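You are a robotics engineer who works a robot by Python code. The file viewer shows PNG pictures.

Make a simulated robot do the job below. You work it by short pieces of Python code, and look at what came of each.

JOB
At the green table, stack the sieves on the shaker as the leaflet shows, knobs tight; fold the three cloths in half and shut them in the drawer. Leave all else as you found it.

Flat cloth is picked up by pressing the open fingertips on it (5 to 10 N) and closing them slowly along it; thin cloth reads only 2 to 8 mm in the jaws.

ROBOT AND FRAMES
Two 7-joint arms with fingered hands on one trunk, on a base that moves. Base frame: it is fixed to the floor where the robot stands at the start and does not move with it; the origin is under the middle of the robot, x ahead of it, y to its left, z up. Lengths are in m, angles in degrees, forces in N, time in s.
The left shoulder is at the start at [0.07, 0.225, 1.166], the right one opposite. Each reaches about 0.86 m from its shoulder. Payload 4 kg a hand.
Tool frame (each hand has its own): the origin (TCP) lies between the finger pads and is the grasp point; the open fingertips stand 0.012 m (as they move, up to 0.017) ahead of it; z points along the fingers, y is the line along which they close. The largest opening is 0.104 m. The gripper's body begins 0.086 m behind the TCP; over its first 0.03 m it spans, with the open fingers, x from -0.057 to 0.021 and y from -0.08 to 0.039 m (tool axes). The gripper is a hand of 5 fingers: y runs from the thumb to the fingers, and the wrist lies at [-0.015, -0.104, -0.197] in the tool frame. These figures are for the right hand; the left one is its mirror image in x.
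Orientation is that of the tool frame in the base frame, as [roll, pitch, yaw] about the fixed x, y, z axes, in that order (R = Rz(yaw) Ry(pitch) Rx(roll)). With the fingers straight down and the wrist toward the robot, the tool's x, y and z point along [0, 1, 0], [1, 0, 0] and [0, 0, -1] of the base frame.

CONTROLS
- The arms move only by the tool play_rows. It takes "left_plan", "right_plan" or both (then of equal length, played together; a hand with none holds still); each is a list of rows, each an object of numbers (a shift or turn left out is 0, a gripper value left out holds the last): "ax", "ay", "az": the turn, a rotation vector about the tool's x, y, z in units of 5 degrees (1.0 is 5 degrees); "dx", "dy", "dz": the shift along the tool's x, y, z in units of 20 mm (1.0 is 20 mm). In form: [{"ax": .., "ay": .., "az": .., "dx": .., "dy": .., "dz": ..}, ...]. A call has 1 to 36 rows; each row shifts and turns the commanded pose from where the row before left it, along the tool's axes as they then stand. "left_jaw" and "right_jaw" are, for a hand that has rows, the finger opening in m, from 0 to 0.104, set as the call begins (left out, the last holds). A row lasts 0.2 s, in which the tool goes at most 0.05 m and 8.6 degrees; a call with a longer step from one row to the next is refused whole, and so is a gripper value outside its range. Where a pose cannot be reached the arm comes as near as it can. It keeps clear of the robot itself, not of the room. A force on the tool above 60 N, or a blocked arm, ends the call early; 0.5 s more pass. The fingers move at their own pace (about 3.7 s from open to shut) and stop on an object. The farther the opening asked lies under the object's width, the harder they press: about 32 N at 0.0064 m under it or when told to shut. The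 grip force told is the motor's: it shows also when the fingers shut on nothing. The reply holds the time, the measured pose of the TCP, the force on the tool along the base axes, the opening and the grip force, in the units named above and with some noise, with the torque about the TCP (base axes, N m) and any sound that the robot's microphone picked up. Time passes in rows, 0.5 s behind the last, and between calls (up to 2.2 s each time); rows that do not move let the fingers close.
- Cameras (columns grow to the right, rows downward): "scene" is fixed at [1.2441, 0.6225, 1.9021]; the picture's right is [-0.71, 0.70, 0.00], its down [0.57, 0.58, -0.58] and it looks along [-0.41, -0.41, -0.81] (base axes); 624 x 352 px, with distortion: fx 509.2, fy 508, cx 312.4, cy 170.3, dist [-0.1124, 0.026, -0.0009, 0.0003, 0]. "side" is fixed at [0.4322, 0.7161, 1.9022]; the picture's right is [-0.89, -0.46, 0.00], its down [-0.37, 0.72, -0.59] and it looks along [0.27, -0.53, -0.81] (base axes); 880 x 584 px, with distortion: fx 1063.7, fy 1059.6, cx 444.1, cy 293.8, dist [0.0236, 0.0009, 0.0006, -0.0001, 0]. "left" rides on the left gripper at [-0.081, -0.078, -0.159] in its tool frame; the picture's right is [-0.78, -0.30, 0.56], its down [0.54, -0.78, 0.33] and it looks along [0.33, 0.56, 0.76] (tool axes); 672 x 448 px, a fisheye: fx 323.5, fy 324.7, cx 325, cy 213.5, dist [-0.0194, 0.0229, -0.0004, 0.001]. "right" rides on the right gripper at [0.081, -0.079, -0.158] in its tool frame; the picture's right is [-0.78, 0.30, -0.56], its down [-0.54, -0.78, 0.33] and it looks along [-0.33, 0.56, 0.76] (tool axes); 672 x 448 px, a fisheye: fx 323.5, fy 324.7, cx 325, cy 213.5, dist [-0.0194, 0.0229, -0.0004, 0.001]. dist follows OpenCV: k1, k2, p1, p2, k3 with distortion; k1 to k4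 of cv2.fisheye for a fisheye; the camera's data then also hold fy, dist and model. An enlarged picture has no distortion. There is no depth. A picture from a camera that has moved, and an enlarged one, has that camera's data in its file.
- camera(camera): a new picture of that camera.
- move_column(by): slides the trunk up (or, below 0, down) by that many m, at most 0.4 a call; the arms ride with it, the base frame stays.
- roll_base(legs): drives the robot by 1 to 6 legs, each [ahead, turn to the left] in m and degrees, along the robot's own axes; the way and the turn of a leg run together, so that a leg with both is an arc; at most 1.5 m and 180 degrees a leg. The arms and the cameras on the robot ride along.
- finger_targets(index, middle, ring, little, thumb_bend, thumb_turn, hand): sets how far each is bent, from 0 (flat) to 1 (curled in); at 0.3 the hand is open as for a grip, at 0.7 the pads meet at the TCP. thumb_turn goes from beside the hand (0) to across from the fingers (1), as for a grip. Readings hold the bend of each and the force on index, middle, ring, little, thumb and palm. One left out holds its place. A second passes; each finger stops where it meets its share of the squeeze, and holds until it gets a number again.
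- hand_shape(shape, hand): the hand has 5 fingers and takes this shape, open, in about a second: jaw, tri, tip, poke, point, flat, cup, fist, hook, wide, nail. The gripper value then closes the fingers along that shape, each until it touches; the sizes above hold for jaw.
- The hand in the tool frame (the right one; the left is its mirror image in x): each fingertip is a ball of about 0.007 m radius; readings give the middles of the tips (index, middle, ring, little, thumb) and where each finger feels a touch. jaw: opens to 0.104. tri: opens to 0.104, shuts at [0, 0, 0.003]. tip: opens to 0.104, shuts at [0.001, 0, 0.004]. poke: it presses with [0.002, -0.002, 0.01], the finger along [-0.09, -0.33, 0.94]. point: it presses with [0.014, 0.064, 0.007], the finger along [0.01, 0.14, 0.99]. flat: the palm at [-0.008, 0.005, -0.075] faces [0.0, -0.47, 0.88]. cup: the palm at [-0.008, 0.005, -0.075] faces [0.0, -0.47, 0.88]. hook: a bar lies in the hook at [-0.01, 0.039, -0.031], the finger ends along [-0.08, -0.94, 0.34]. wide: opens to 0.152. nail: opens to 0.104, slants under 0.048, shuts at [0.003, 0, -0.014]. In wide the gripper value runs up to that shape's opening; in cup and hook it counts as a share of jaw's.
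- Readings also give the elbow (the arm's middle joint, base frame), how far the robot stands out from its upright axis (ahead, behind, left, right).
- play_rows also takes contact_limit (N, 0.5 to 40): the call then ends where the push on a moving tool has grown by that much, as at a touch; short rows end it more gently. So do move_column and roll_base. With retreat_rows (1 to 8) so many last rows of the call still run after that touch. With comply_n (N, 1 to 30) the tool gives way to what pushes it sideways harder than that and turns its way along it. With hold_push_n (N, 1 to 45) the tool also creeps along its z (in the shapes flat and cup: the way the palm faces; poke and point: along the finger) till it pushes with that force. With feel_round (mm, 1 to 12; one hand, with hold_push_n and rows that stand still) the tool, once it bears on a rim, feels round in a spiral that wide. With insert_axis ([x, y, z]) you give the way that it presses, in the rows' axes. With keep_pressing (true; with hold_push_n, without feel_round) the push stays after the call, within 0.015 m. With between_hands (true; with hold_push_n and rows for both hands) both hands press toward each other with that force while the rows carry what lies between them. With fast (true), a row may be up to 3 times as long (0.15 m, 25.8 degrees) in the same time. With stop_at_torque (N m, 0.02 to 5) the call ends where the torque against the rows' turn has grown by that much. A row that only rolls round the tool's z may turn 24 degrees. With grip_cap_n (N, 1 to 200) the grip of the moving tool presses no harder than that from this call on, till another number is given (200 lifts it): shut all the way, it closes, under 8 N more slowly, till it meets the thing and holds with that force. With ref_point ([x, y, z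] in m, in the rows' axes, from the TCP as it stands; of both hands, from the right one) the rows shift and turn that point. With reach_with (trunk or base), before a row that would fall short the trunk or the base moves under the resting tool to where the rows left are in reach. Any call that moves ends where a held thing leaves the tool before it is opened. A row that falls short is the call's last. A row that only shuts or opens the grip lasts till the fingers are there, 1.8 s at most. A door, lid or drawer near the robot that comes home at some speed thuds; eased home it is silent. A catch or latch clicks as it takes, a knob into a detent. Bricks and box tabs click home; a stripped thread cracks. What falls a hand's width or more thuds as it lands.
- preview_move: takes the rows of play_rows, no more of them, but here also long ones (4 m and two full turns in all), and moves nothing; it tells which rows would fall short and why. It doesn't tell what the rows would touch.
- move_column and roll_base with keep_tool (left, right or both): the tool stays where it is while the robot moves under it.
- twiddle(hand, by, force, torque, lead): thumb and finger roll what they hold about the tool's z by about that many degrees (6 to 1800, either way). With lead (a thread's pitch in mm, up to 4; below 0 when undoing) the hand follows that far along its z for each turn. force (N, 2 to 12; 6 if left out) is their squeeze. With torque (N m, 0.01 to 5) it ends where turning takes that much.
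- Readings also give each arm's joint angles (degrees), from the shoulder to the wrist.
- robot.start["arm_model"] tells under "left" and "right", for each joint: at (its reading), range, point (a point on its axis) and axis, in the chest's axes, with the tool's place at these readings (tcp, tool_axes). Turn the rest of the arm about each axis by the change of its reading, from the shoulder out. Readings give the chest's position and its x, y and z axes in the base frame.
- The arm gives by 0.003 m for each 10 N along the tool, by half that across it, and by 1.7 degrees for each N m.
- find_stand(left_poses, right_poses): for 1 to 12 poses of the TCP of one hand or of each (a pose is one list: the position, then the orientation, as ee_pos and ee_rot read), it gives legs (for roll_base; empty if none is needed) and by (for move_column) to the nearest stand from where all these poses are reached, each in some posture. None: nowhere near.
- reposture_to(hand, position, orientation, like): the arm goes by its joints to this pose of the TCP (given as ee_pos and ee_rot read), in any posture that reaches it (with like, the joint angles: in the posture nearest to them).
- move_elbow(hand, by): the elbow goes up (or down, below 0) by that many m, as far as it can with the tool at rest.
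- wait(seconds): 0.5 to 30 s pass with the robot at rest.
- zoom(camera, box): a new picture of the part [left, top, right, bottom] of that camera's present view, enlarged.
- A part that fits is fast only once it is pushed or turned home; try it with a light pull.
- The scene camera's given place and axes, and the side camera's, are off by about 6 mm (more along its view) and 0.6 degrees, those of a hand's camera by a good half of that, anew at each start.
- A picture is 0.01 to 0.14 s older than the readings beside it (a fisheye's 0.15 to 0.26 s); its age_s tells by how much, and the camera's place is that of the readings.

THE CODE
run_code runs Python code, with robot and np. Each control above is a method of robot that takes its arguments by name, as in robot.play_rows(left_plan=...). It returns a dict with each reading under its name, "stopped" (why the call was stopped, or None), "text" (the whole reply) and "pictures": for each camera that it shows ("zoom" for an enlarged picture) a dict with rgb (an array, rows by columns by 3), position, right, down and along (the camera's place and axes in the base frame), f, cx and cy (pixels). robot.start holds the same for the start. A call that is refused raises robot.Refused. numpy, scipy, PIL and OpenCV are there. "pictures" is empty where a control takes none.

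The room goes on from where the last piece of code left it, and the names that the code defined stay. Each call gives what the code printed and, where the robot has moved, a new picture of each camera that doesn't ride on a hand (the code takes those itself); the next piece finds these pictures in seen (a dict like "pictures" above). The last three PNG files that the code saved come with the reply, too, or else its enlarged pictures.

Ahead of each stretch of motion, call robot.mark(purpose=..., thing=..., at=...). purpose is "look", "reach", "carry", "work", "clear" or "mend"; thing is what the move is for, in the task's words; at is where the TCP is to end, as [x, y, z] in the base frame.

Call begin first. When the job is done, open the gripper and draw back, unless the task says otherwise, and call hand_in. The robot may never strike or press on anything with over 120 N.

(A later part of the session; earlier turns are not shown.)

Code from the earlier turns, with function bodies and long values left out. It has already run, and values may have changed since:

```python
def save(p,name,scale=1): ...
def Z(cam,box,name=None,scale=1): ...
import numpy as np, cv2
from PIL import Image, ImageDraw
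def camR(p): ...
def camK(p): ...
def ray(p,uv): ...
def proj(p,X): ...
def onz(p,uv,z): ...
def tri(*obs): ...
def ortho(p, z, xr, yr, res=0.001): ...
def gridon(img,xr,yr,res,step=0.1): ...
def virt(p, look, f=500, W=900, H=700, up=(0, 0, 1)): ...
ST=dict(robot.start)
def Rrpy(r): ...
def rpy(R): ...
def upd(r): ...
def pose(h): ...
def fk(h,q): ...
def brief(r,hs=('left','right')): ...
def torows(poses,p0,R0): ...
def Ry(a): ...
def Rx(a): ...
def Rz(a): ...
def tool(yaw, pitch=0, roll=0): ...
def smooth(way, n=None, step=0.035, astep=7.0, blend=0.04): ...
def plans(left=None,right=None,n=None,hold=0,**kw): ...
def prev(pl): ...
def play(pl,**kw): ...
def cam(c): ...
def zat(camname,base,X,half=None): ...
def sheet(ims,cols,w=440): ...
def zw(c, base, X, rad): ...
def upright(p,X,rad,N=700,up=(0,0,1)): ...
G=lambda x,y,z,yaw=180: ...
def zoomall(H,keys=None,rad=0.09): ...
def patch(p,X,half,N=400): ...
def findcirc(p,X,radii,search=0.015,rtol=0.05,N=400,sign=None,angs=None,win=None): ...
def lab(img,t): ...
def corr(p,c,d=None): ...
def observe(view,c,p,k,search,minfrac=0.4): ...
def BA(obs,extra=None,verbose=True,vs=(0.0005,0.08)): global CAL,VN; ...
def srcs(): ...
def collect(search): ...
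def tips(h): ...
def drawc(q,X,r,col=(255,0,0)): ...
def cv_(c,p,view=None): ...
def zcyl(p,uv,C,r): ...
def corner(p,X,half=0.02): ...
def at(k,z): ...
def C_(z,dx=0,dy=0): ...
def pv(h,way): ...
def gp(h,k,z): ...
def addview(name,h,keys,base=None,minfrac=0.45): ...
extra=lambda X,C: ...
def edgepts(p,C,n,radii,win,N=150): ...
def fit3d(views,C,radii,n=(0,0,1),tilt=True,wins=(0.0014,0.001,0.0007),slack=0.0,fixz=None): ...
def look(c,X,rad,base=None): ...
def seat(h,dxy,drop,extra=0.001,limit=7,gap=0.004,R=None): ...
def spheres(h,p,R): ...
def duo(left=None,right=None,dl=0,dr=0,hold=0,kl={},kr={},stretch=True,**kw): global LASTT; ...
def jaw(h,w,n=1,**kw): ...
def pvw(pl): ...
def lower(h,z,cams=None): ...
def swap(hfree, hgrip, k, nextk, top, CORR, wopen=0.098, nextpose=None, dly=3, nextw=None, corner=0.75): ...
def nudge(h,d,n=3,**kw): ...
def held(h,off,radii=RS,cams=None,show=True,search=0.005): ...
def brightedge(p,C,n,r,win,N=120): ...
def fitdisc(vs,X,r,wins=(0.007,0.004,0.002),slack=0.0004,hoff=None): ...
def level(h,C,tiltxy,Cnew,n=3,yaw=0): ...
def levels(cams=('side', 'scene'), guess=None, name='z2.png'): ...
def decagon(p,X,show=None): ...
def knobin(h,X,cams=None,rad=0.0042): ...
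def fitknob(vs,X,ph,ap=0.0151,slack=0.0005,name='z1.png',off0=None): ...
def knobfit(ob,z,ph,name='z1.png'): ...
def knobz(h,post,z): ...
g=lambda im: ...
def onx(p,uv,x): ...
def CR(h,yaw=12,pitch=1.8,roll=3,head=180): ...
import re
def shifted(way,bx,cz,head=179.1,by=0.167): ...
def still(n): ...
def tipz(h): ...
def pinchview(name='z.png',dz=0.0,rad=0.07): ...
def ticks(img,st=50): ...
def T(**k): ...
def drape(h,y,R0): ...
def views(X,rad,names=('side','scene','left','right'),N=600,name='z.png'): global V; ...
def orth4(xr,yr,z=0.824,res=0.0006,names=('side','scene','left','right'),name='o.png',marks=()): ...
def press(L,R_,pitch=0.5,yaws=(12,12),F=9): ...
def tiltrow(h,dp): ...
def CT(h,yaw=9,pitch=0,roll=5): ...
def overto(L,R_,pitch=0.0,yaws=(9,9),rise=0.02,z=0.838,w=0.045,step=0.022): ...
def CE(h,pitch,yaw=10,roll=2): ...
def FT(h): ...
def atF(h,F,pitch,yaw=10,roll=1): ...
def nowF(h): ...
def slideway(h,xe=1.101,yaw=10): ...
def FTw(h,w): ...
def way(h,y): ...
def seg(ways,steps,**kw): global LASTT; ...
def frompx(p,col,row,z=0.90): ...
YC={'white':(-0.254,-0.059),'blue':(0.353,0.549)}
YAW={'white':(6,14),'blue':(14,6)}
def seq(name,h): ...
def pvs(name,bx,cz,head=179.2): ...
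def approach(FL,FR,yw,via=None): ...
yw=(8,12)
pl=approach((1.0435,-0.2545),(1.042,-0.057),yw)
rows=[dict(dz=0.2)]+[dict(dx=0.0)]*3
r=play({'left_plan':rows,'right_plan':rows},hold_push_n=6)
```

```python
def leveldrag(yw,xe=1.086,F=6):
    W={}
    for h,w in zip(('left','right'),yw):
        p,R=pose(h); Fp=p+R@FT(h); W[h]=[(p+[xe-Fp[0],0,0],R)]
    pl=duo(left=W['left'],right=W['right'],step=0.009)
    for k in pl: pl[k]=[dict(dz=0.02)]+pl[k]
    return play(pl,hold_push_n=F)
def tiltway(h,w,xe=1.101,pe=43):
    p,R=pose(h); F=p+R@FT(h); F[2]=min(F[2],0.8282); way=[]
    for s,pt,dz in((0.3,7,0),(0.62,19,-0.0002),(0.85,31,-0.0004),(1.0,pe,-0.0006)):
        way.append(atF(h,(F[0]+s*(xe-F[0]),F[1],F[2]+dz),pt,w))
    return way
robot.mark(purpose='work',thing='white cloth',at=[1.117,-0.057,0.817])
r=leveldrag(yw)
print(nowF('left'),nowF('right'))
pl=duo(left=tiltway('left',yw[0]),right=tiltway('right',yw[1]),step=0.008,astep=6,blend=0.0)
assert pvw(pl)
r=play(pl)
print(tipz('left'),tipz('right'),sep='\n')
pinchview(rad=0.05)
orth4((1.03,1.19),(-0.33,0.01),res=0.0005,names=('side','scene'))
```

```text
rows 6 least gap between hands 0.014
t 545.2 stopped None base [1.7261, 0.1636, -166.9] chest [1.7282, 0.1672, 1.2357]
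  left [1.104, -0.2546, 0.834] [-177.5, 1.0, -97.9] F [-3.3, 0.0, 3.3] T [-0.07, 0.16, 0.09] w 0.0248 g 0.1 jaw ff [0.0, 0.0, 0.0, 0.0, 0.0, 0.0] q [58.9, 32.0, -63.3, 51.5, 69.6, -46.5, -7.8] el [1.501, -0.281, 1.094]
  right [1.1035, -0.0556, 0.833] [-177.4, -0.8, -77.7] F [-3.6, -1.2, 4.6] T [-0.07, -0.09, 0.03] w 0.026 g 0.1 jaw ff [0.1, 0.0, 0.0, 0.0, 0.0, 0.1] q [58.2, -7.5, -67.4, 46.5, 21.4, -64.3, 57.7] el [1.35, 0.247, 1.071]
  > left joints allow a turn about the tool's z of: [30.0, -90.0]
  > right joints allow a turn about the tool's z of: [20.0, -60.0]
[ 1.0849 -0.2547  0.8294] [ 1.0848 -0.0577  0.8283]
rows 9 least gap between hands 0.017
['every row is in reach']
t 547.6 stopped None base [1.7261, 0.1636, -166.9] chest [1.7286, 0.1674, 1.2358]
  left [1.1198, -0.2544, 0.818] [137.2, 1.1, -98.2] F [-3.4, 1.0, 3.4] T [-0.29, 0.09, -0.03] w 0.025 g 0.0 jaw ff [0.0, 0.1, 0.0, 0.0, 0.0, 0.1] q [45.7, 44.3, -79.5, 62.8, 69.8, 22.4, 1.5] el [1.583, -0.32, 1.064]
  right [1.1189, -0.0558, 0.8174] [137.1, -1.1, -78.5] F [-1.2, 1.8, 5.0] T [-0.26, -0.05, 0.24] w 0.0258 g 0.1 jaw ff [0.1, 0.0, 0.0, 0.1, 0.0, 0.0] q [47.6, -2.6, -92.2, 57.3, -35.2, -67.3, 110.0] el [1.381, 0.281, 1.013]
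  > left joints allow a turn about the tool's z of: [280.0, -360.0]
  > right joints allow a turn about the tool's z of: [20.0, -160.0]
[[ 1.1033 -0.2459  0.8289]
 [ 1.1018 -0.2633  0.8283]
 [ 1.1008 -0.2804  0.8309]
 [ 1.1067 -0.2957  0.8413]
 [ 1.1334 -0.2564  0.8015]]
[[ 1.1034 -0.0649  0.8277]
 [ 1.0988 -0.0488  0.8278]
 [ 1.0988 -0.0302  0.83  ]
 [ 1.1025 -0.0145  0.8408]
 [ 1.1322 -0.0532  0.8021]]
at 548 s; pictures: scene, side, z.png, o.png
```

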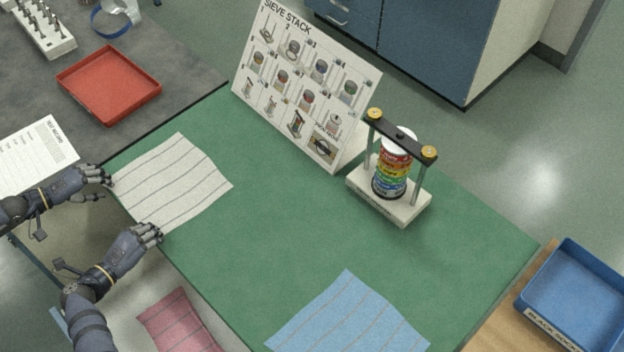

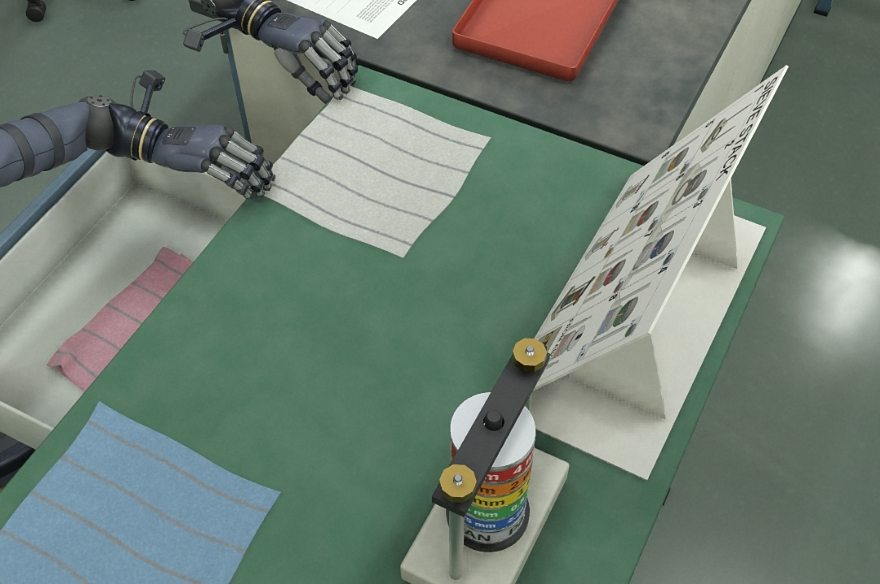

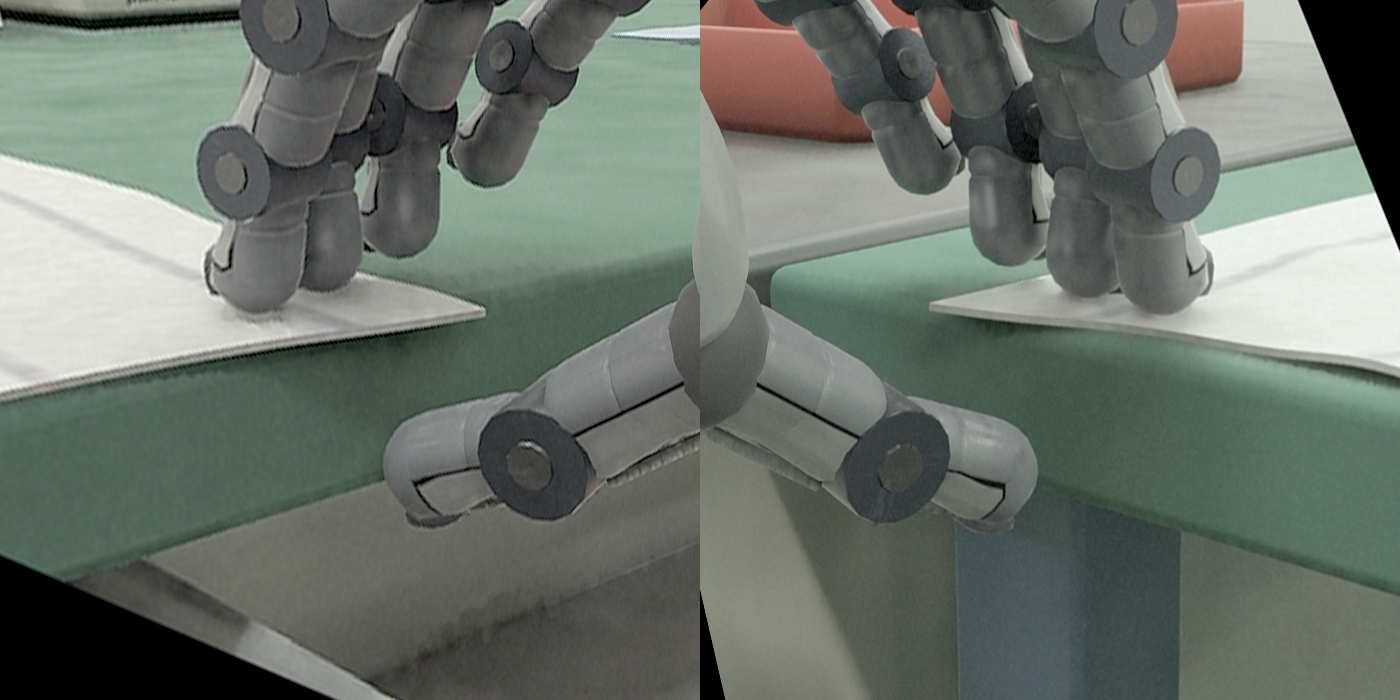

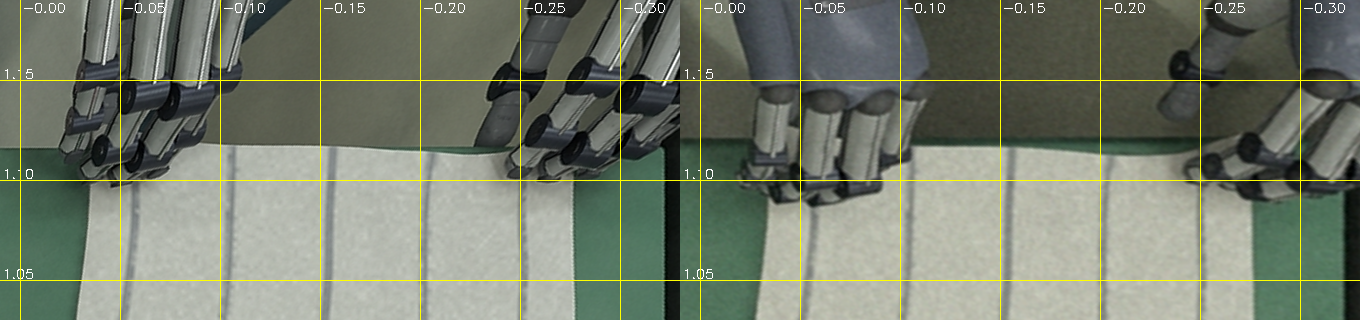

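```python
import inspect
orth4((0.82,1.2),(-0.36,0.04),z=0.824,res=0.0006,marks=[nowF('left')[:2],nowF('right')[:2]])
pinchview('p.png',rad=0.08)
print(tipz('left'),tipz('right'))
print(ST.keys())
```

```text
[[ 1.1033 -0.2459  0.8289]
 [ 1.1018 -0.2633  0.8283]
 [ 1.1008 -0.2804  0.8309]
 [ 1.1067 -0.2957  0.8413]
 [ 1.1334 -0.2564  0.8015]] [[ 1.1034 -0.0649  0.8277]
 [ 1.0988 -0.0488  0.8278]
 [ 1.0988 -0.0302  0.83  ]
 [ 1.1025 -0.0145  0.8408]
 [ 1.1322 -0.0532  0.8021]]
dict_keys(['stopped', 'text', 't', 'left_ee_pos', 'left_ee_rot', 'left_contact_force', 'left_wrist_torque', 'left_width', 'left_grip_force', 'left_shape', 'left_bend', 'left_finger forces', 'left_fingertips', 'left_joint angles', 'left_elbow', 'right_ee_pos', 'right_ee_rot', 'right_contact_force', 'right_wrist_torque', 'right_width', 'right_grip_force', 'right_shape', 'right_bend', 'right_finger forces', 'right_fingertips', 'right_joint angles', 'right_elbow', 'trunk travel left (down, up)', 'robot x, y, heading', 'stands out', 'chest position', 'chest axes', 'pictures', 'arm_model', "left joints allow a turn about the tool's z of", "right joints allow a turn about the tool's z of", 'cut short', 'left_mean force', 'left_touch', 'right_mean force', 'right_touch', 'stopped in row 3 (left hand)', 'fingers rolled', 'strokes', 'stopped in row 4 (left hand)', 'taken', 'stopped in row 2 (right hand)', 'stopped in row 2 (left hand)'])
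at 548 s; pictures: o.png, p.png
```

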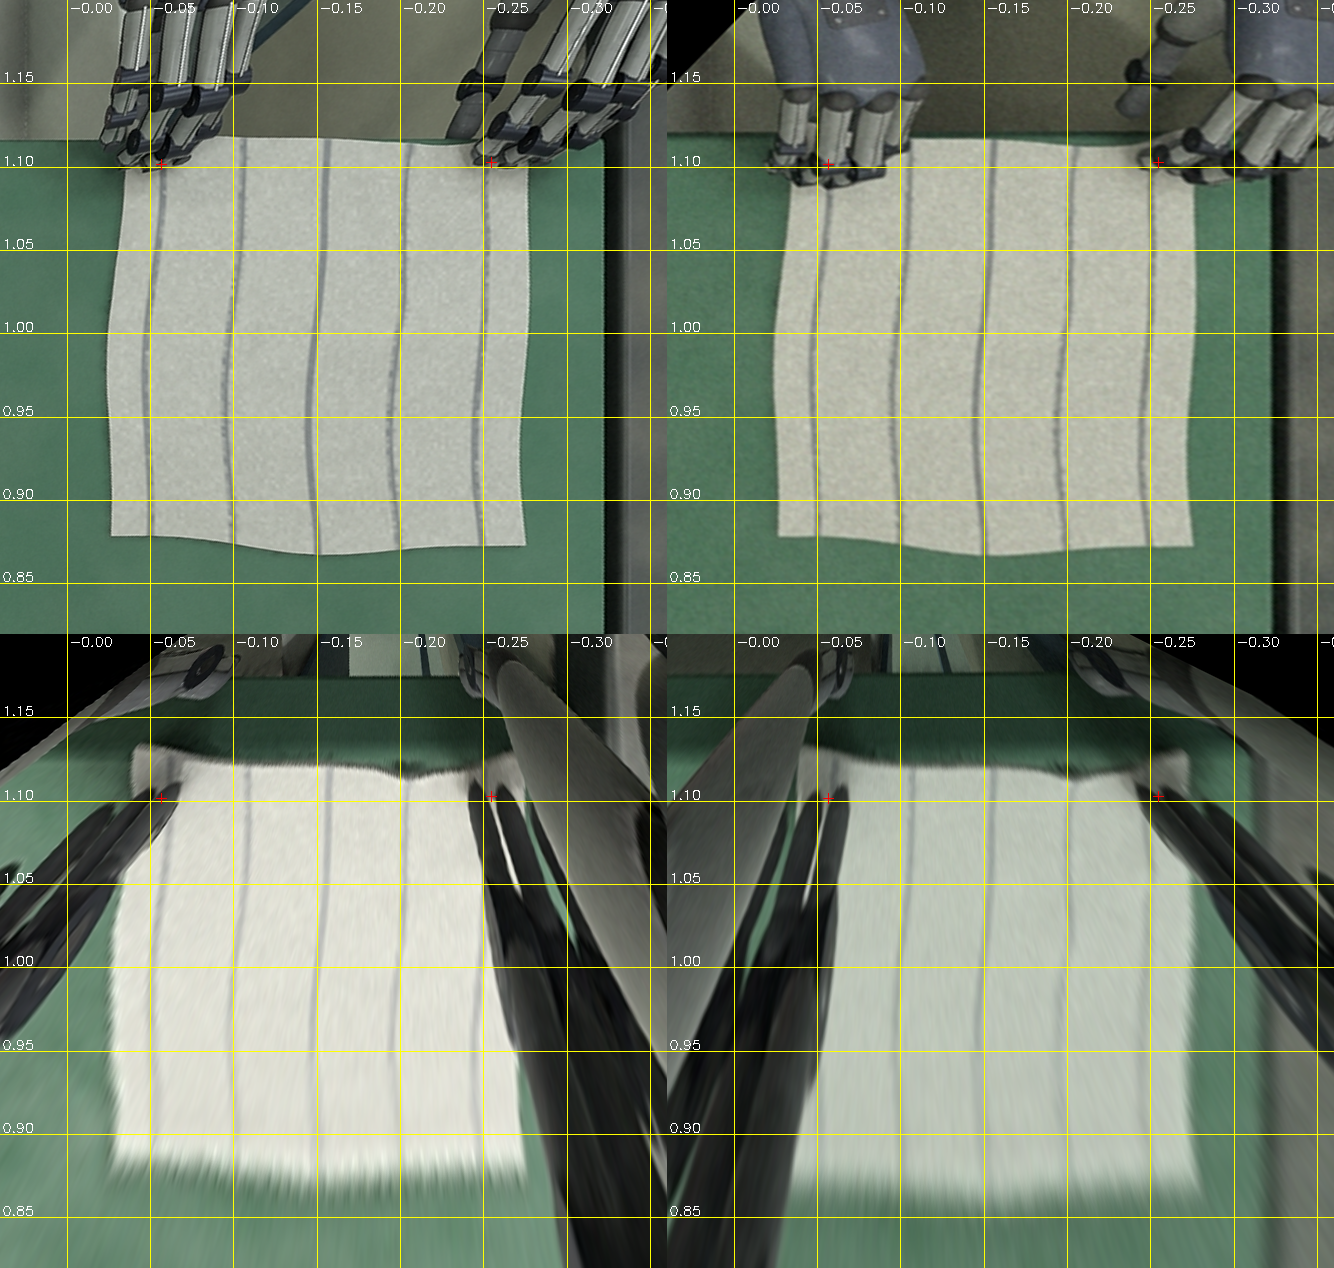

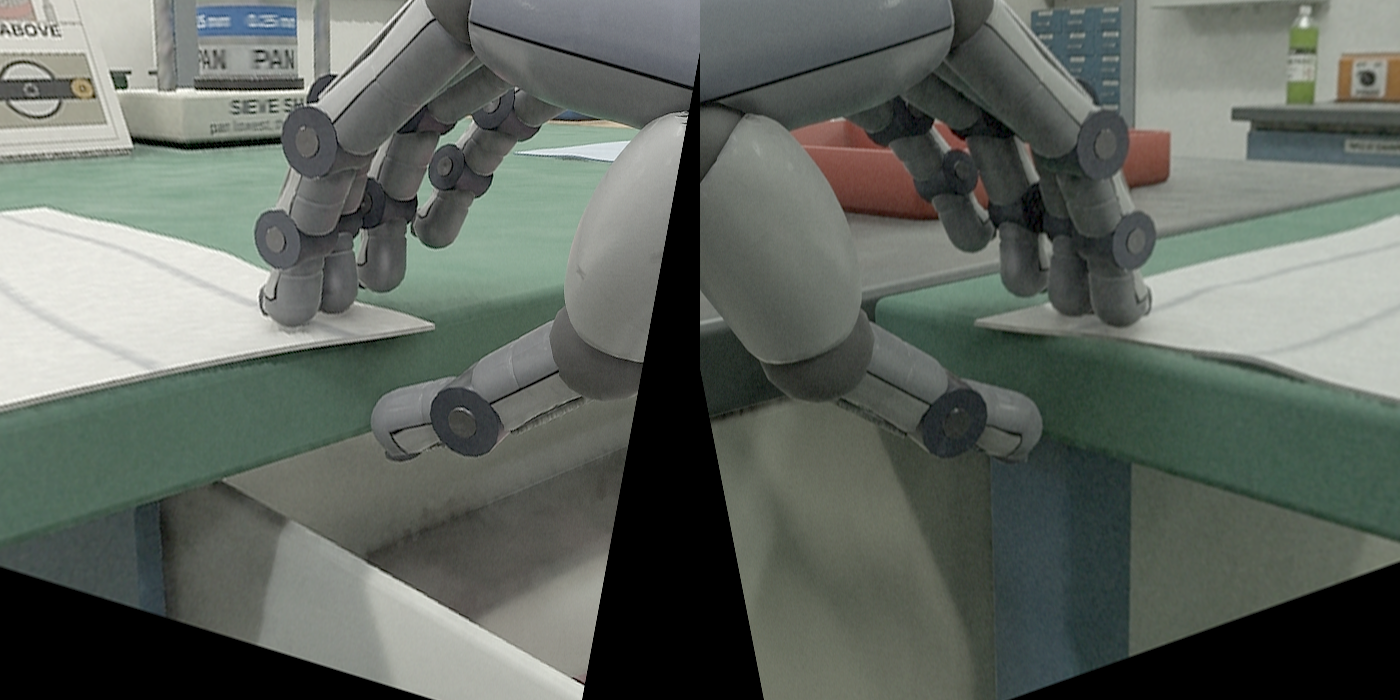

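```python
V={}
ims=[]
for X,tag in (((1.118,-0.05,0.822),'R'),((1.118,-0.26,0.822),'L')):
    row=[]
    for c in ('left','right'):
        p=look(c,np.array(X),0.05,base=cam(c))
        V[c+tag]=upright(p,np.array(X),0.05,600)
        row.append(ticks(V[c+tag]['rgb']))
    ims.append(np.hstack(row))
Image.fromarray(np.vstack(ims)).save('z.png')
```

```text
at 548 s; pictures: z.png
```

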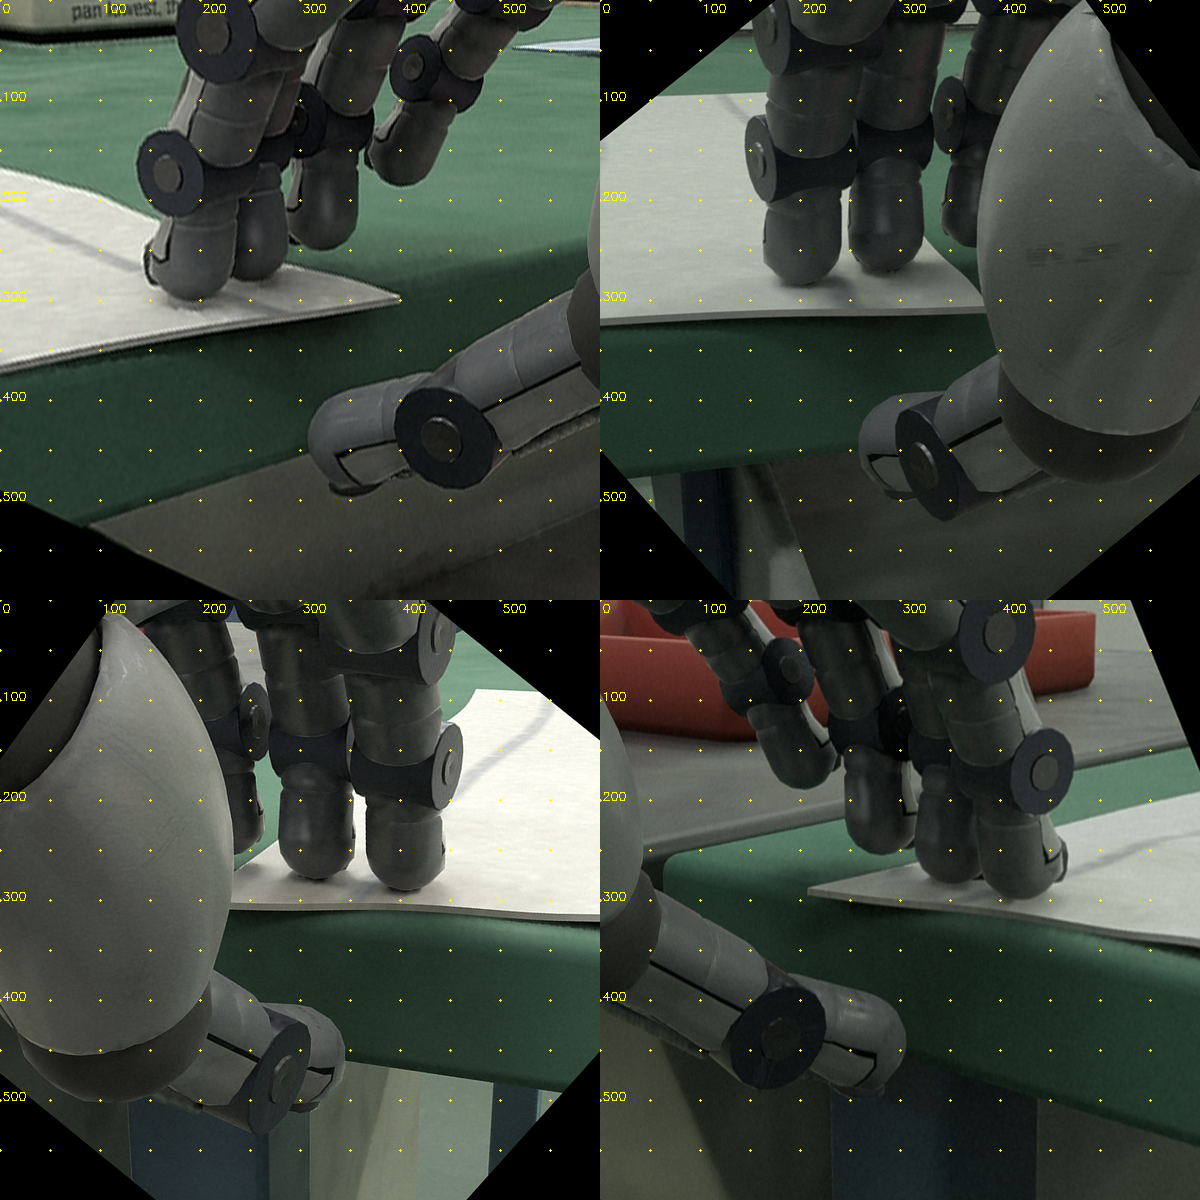

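```python
print(T(leftR=(400,298),rightR=(392,312)))
print(T(leftL=(222,306),rightL=(208,292)))
for z in (0.821,0.823,0.825):
    print(z,onz(V['leftR'],(400,298),z).round(3), onz(V['rightL'],(208,292),z).round(3))
print(T(leftR=(190,265),rightR=(203,255)), T(leftL=(404,258),rightL=(417,262)))
print(ST['left_finger forces'],ST['right_finger forces'],ST['left_contact_force'],ST['right_contact_force'])
print(ST['left_bend'],ST['right_bend'])
```

```text
(array([ 1.129, -0.038,  0.822]), array([0., 0.]))
(array([ 1.131, -0.269,  0.824]), array([0., 0.]))
0.821 [ 1.125 -0.034  0.821] [ 1.121 -0.278  0.821]
0.823 [ 1.131 -0.039  0.823] [ 1.127 -0.272  0.823]
0.825 [ 1.136 -0.045  0.825] [ 1.133 -0.266  0.825]
(array([ 1.107, -0.064,  0.828]), array([0.0002, 0.0002])) (array([ 1.106, -0.245,  0.828]), array([0.0007, 0.0007]))
[0.0, 0.1, 0.0, 0.0, 0.0, 0.1] [0.1, 0.0, 0.0, 0.1, 0.0, 0.0] [-3.4, 1.0, 3.4] [-1.2, 1.8, 5.0]
[0.6, 0.61, 0.6, 0.6, 0.6, 1.0] [0.61, 0.6, 0.6, 0.61, 0.6, 1.0]
at 548 s; pictures: none, as the robot has not moved
```

```python
W={}
for h in ('left','right'):
    p,R=pose(h); dx=-0.006 if h=='left' else -0.005
    W[h]=[(p+[dx*0.6,0,0.002],R),(p+[dx,0,0.001],R),(p+[dx,0,-0.0022],R)]
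pl={h+'_plan':torows(W[h],*pose(h)) for h in W}
print(pl)
robot.mark(purpose='mend',thing='white cloth',at=[float(v) for v in W['right'][-1][0]])
r=play(pl)
for h in ('left','right'): print(h,ST[h+'_finger forces'],ST[h+'_contact_force'],tipz(h))
```

```text
{'left_plan': [{'dx': 0.023748732565978193, 'dy': 0.19898758690484664, 'dz': 0.04732798283570331, 'ax': 0.0, 'ay': 0.0, 'az': 0.0}, {'dx': 0.018072189990615398, 'dy': 0.05340484726563484, 'dz': 0.11713803070513355, 'ax': 0.0, 'ay': 0.0, 'az': 0.0}, {'dx': 0.00307159078395033, 'dy': -0.10869057463441327, 'dz': 0.11737514351725703, 'ax': 0.0, 'ay': 0.0, 'az': 0.0}], 'right_plan': [{'dx': -0.027979934758562634, 'dy': 0.1761258785986227, 'dz': 0.02639693426836093, 'ax': 0.0, 'ay': 0.0, 'az': 0.0}, {'dx': -0.02089299145233962, 'dy': 0.03801445335775817, 'dz': 0.10304554451349805, 'ax': 0.0, 'ay': 0.0, 'az': 0.0}, {'dx': -0.0030715907839503212, 'dy': -0.10889526725667531, 'dz': 0.1171852640017203, 'ax': 0.0, 'ay': 0.0, 'az': 0.0}]}
t 548.7 stopped None base [1.7262, 0.1636, -166.9] chest [1.7312, 0.1681, 1.2359]
  left [1.1165, -0.2541, 0.8189] [136.9, 1.0, -98.3] F [3.7, 1.7, 8.0] T [-0.25, 0.37, 0.01] w 0.0246 g 0.0 jaw ff [0.0, 0.0, 0.1, 0.0, 0.1, 0.0] q [46.4, 43.3, -80.2, 61.2, 68.7, 23.0, 3.0] el [1.578, -0.317, 1.064]
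  right [1.1168, -0.0564, 0.8178] [136.8, -1.1, -78.3] F [1.4, 1.6, 7.1] T [-0.19, 0.05, 0.23] w 0.0266 g 0.0 jaw ff [0.0, 0.0, 0.1, 0.0, 0.1, 0.1] q [47.6, -3.1, -92.0, 56.0, -35.6, -66.3, 110.4] el [1.382, 0.279, 1.014]
  > left joints allow a turn about the tool's z of: [280.0, -360.0]
  > right joints allow a turn about the tool's z of: [20.0, -160.0]
left [0.0, 0.0, 0.1, 0.0, 0.1, 0.0] [3.7, 1.7, 8.0] [[ 1.1001 -0.2455  0.8299]
 [ 1.1009 -0.263   0.8282]
 [ 1.0975 -0.2801  0.8319]
 [ 1.1034 -0.2954  0.8423]
 [ 1.13   -0.2562  0.8023]]
right [0.0, 0.0, 0.1, 0.0, 0.1, 0.1] [1.4, 1.6, 7.1] [[ 1.1014 -0.0655  0.8282]
 [ 1.0997 -0.0489  0.828 ]
 [ 1.0967 -0.0309  0.8304]
 [ 1.1004 -0.0151  0.8412]
 [ 1.13   -0.0538  0.8024]]
at 549 s; pictures: scene, side
```

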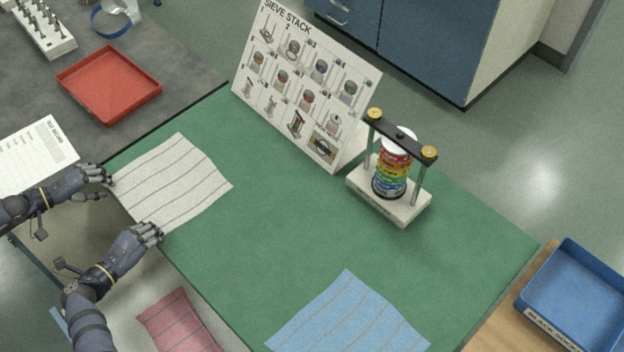

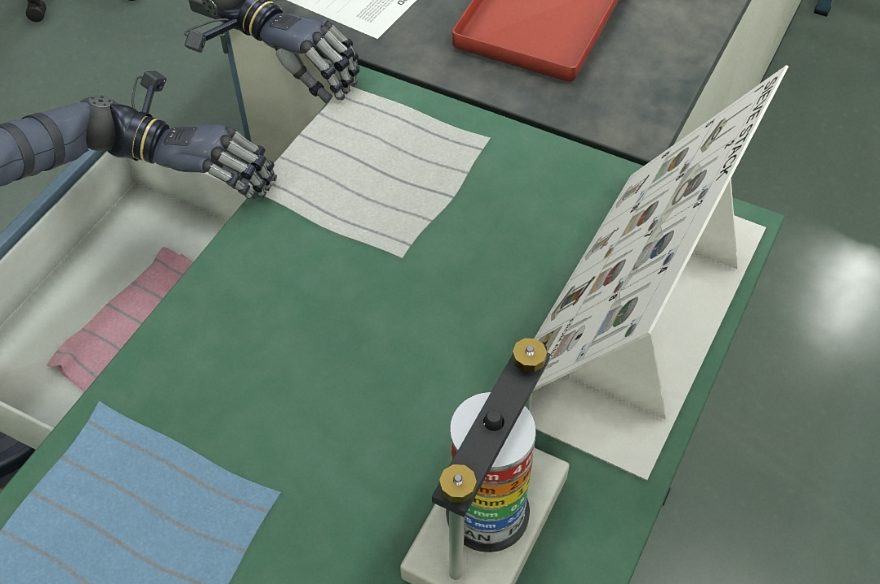

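```python
def cornerviews(XR,XL,rad=0.05):
    global V
    V={}; ims=[]
    for X,tag in ((XR,'R'),(XL,'L')):
        row=[]
        for c in ('left','right'):
            p=look(c,np.array(X),rad,base=cam(c))
            V[c+tag]=upright(p,np.array(X),rad,600)
            row.append(ticks(V[c+tag]['rgb']))
        ims.append(np.hstack(row))
    Image.fromarray(np.vstack(ims)).save('z.png')
cornerviews((1.118,-0.05,0.822),(1.118,-0.26,0.822))
print(ST['text'])
```

```text
t: 548.7
left_ee_pos: [1.1165, -0.2541, 0.8189]
left_ee_rot: [136.9, 1.0, -98.3]
left_contact_force: [3.7, 1.7, 8.0]
left_wrist_torque: [-0.25, 0.37, 0.01]
left_width: 0.0246
left_grip_force: 0.0
left_shape: jaw
left_bend: [0.6, 0.64, 0.6, 0.6, 0.6, 1.0]
left_finger forces: [0.0, 0.0, 0.1, 0.0, 0.1, 0.0]
left_fingertips: [[-0.0063, 0.0202, 0.004], [0.0109, 0.0168, 0.0027], [0.0282, 0.0202, 0.0004], [0.0423, 0.0216, -0.0129], [0.0004, -0.0213, 0.0028]]
left_joint angles: [46.4, 43.3, -80.2, 61.2, 68.7, 23.0, 3.0]
left_elbow: [1.578, -0.317, 1.064]
right_ee_pos: [1.1168, -0.0564, 0.8178]
right_ee_rot: [136.8, -1.1, -78.3]
right_contact_force: [1.4, 1.6, 7.1]
right_wrist_torque: [-0.19, 0.05, 0.23]
right_width: 0.0266
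right_grip_force: 0.0
right_shape: jaw
right_bend: [0.61, 0.62, 0.6, 0.61, 0.6, 1.0]
right_finger forces: [0.0, 0.0, 0.1, 0.0, 0.1, 0.1]
right_fingertips: [[0.006, 0.0194, 0.0041], [-0.0106, 0.0182, 0.0028], [-0.0288, 0.0196, 0.0003], [-0.0433, 0.0222, -0.0124], [-0.0002, -0.0203, 0.002]]
right_joint angles: [47.6, -3.1, -92.0, 56.0, -35.6, -66.3, 110.4]
right_elbow: [1.382, 0.279, 1.014]
left joints allow a turn about the tool's z of: [280.0, -360.0]
right joints allow a turn about the tool's z of: [20.0, -160.0]
trunk travel left (down, up): [-0.731, 0.209]
robot x, y, heading: [1.7262, 0.1636, -166.9]
stands out: [0.73, 0.27, 0.5, 0.31]
chest position: [1.7312, 0.1681, 1.2359]
chest axes: [[-0.9741, -0.2263, 0.0027], [0.2263, -0.9741, 0.0005], [0.0025, 0.0011, 1.0]]
at 549 s; pictures: z.png
```

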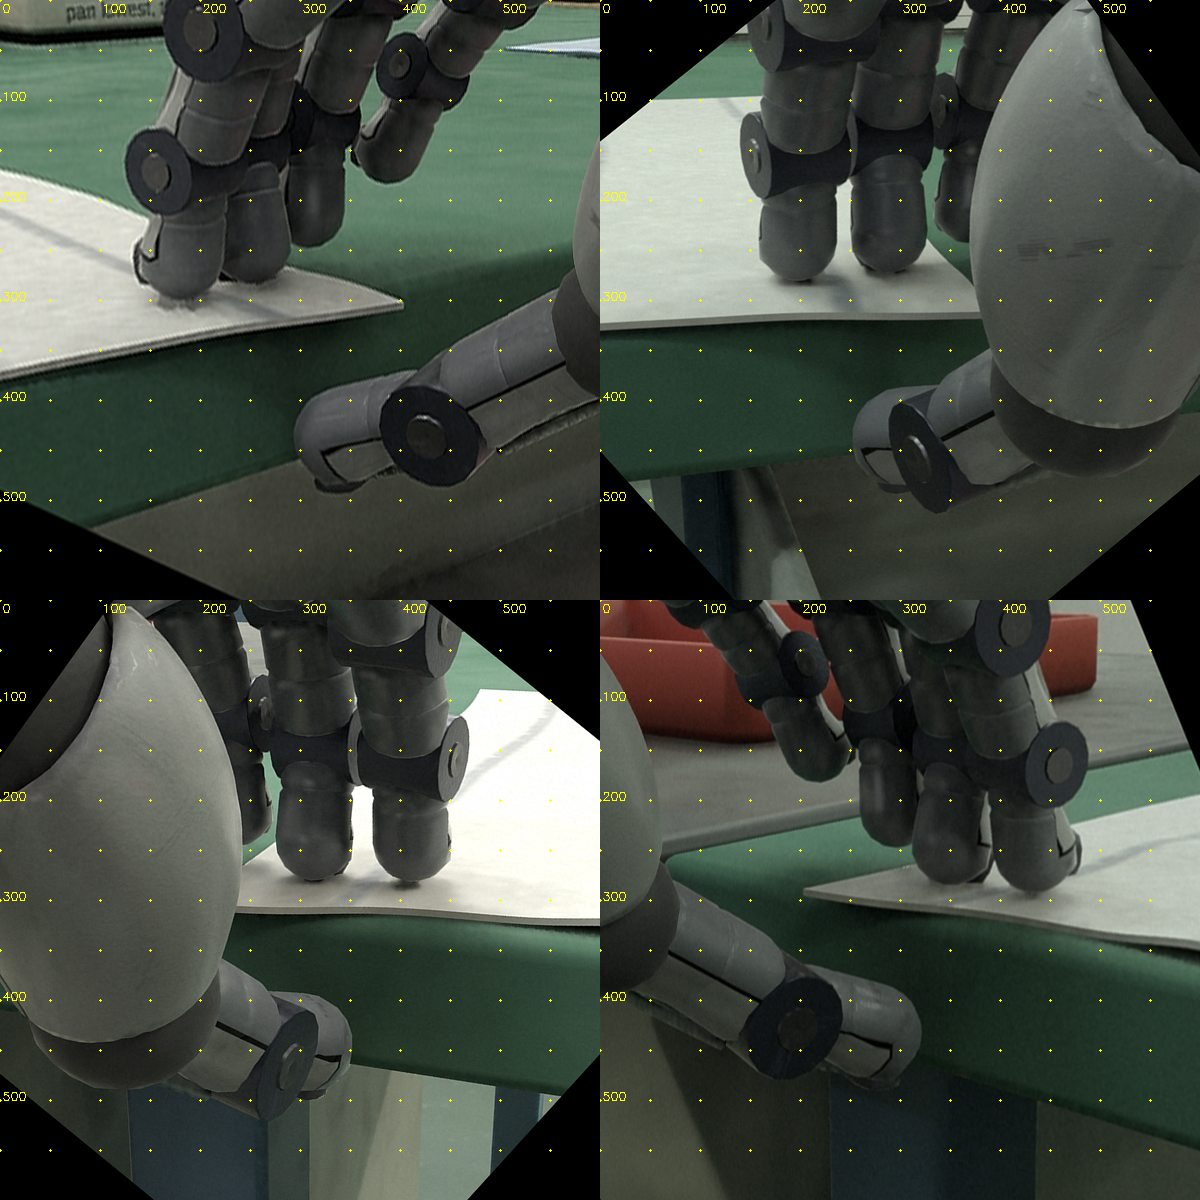

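```python
W={}
for h,yy,w in (('left',-0.2525,yw[0]),('right',-0.0555,yw[1])):
    p,R=pose(h); R2=CE(h,44,w,1)
    tgt=np.array([1.092,yy,0.8335])-R2@FTw(h,0.045)
    W[h]=[(p+[0.002,0,0.005],R),(p*0.5+tgt*0.5+[0.002,0,0.005],R2),(tgt+[0.001,0,0.003],R2),(tgt+[0,0,0.001],R2),(tgt,R2)]
    print(h,p,tgt)
pl={h+'_plan':torows(W[h],*pose(h)) for h in W}
pvw(pl)
robot.mark(purpose='mend',thing='white cloth',at=[float(v) for v in W['right'][-1][0]])
r=play(pl,left_jaw=0.045,right_jaw=0.045)
for h in ('left','right'): print(h,ST[h+'_finger forces'],ST[h+'_contact_force'],tipz(h))
cornerviews((1.112,-0.05,0.818),(1.112,-0.26,0.818),0.06)
```

```text
left [ 1.1165 -0.2541  0.8189] [ 1.1166 -0.2531  0.8162]
right [ 1.1168 -0.0564  0.8178] [ 1.1165 -0.0532  0.8162]
['every row is in reach']
t 550.2 stopped None base [1.7261, 0.1636, -166.9] chest [1.7282, 0.1667, 1.2358]
  left [1.1155, -0.2534, 0.8103] [136.6, 0.9, -97.8] F [-0.9, 0.1, 0.7] T [-0.14, 0.21, -0.18] w 0.0457 g 0.0 jaw ff [0.0, 0.0, 0.0, 0.1, 0.0, 0.1] q [45.1, 42.5, -79.2, 60.4, 69.1, 23.7, 1.7] el [1.579, -0.313, 1.058]
  right [1.1152, -0.0532, 0.8108] [136.7, -0.9, -77.8] F [1.5, 1.7, -0.3] T [-0.24, -0.12, 0.42] w 0.0456 g 0.1 jaw ff [0.1, 0.0, 0.0, 0.0, 0.0, 0.0] q [47.2, -2.5, -92.3, 56.0, -36.6, -65.9, 111.2] el [1.383, 0.282, 1.012]
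  > left joints allow a turn about the tool's z of: [280.0, -350.0]
  > right joints allow a turn about the tool's z of: [20.0, -170.0]
left [0.0, 0.0, 0.0, 0.1, 0.0, 0.1] [-0.9, 0.1, 0.7] [[ 1.0917 -0.2435  0.8279]
 [ 1.0897 -0.2614  0.8278]
 [ 1.09   -0.2782  0.8303]
 [ 1.0951 -0.2931  0.8407]
 [ 1.1357 -0.2564  0.7869]]
right [0.1, 0.0, 0.0, 0.0, 0.0, 0.0] [1.5, 1.7, -0.3] [[ 1.0929 -0.0641  0.8275]
 [ 1.0895 -0.0467  0.8278]
 [ 1.0879 -0.0304  0.8309]
 [ 1.0926 -0.0156  0.8401]
 [ 1.1352 -0.0494  0.7879]]
at 550 s; pictures: scene, side, z.png
```

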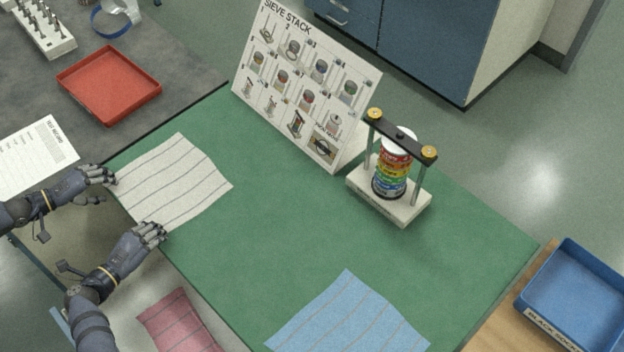

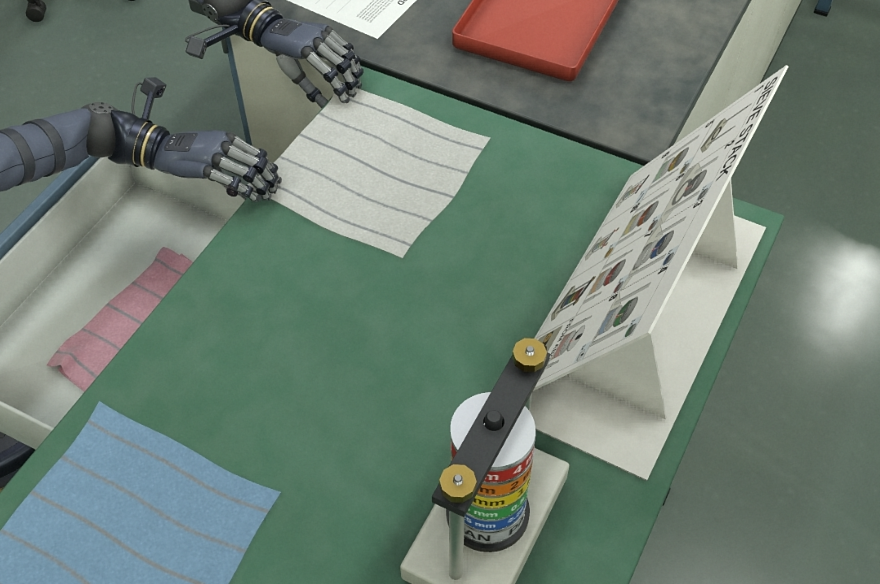

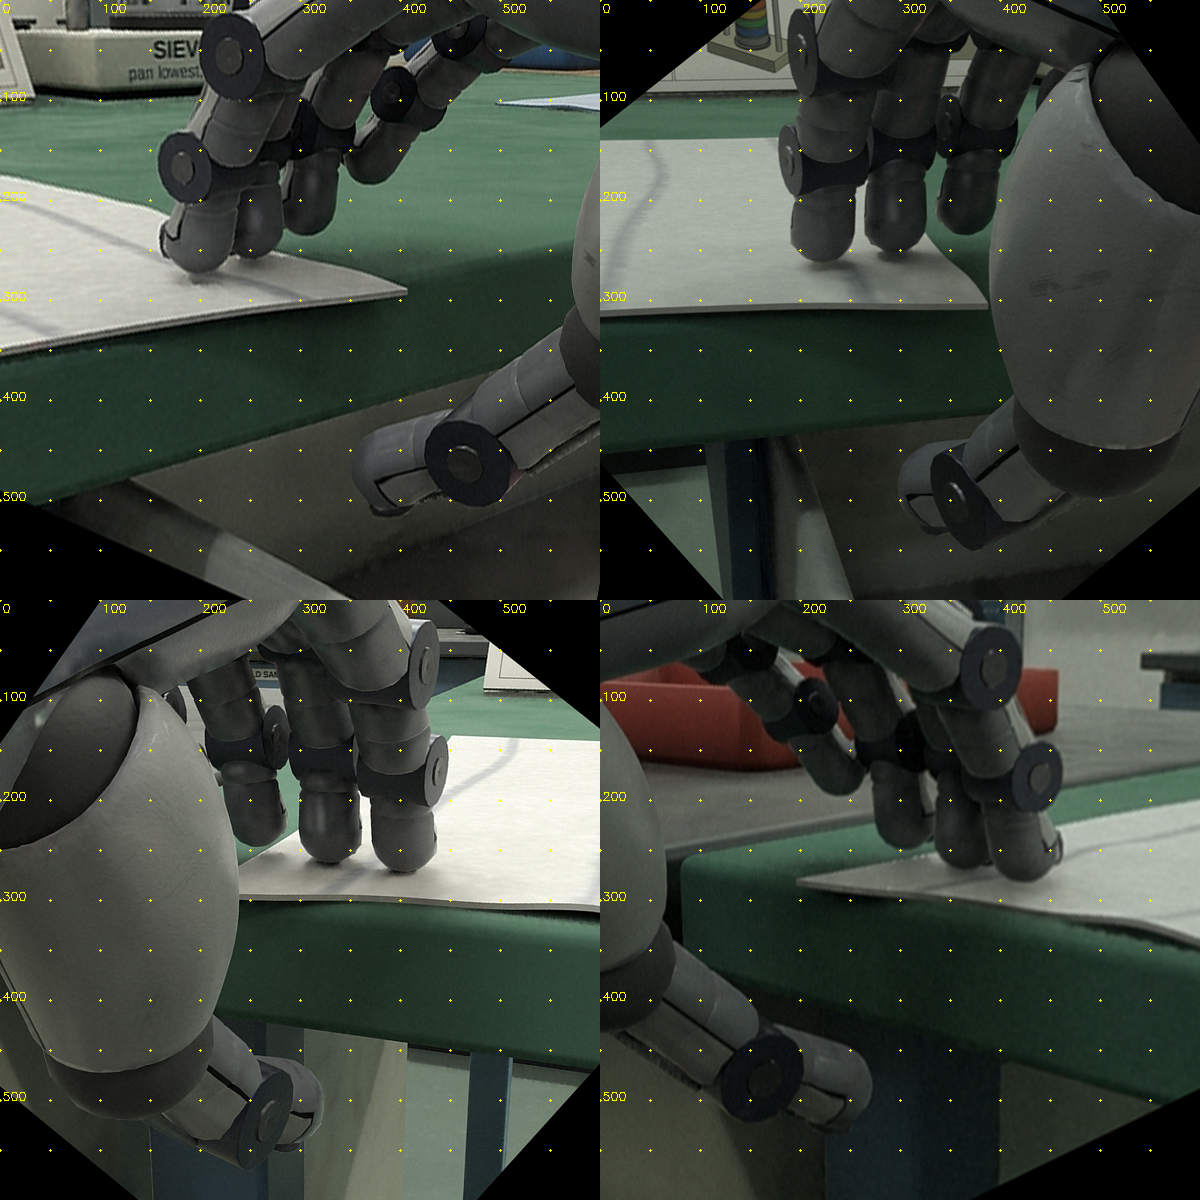

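```python
W={}
for h in ('left','right'):
    p,R=pose(h)
    W[h]=[(p+d,R) for d in ([0.0005,0,-0.0035],[0.002,0,-0.0037],[0.006,0,-0.0037],[0.010,0,-0.0037],[0.014,0,-0.0037],[0.0165,0,-0.0037])]
pl={h+'_plan':torows(W[h],*pose(h)) for h in W}
robot.mark(purpose='work',thing='white cloth',at=[float(v) for v in W['right'][-1][0]])
r=play(pl)
for h in ('left','right'): print(h,ST[h+'_finger forces'],ST[h+'_contact_force'],tipz(h))
cornerviews((1.122,-0.05,0.818),(1.122,-0.26,0.818),0.06)
```

```text
t 551.9 stopped None base [1.7261, 0.1636, -167.0] chest [1.7283, 0.1674, 1.2358]
  left [1.13, -0.2532, 0.8094] [136.2, 0.9, -97.8] F [-5.5, 1.4, 5.0] T [-0.21, 0.14, -0.09] w 0.046 g 0.0 jaw ff [0.1, 0.1, 0.0, 0.0, 0.0, 0.1] q [42.7, 44.5, -77.3, 63.6, 70.1, 24.2, -0.8] el [1.592, -0.3191, 1.056]
  right [1.1305, -0.0518, 0.8093] [136.3, -0.9, -77.9] F [-3.0, 1.4, 4.0] T [-0.51, 0.01, 0.28] w 0.0464 g 0.0 jaw ff [0.0, 0.0, 0.1, 0.0, 0.0, 0.0] q [45.8, -1.9, -92.5, 58.6, -37.8, -68.2, 110.6] el [1.387, 0.287, 1.006]
  > left joints allow a turn about the tool's z of: [270.0, -350.0]
  > right joints allow a turn about the tool's z of: [30.0, -170.0]
left [0.1, 0.1, 0.0, 0.0, 0.0, 0.1] [-5.5, 1.4, 5.0] [[ 1.1064 -0.2433  0.8272]
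 [ 1.1037 -0.2606  0.8279]
 [ 1.1046 -0.278   0.8296]
 [ 1.1098 -0.2929  0.8399]
 [ 1.15   -0.2562  0.7858]]
right [0.0, 0.0, 0.1, 0.0, 0.0, 0.0] [-3.0, 1.4, 4.0] [[ 1.1081 -0.0631  0.8272]
 [ 1.1032 -0.0466  0.8275]
 [ 1.1034 -0.0289  0.8296]
 [ 1.1082 -0.0141  0.8387]
 [ 1.1504 -0.0476  0.785 ]]
at 552 s; pictures: scene, side, z.png
```

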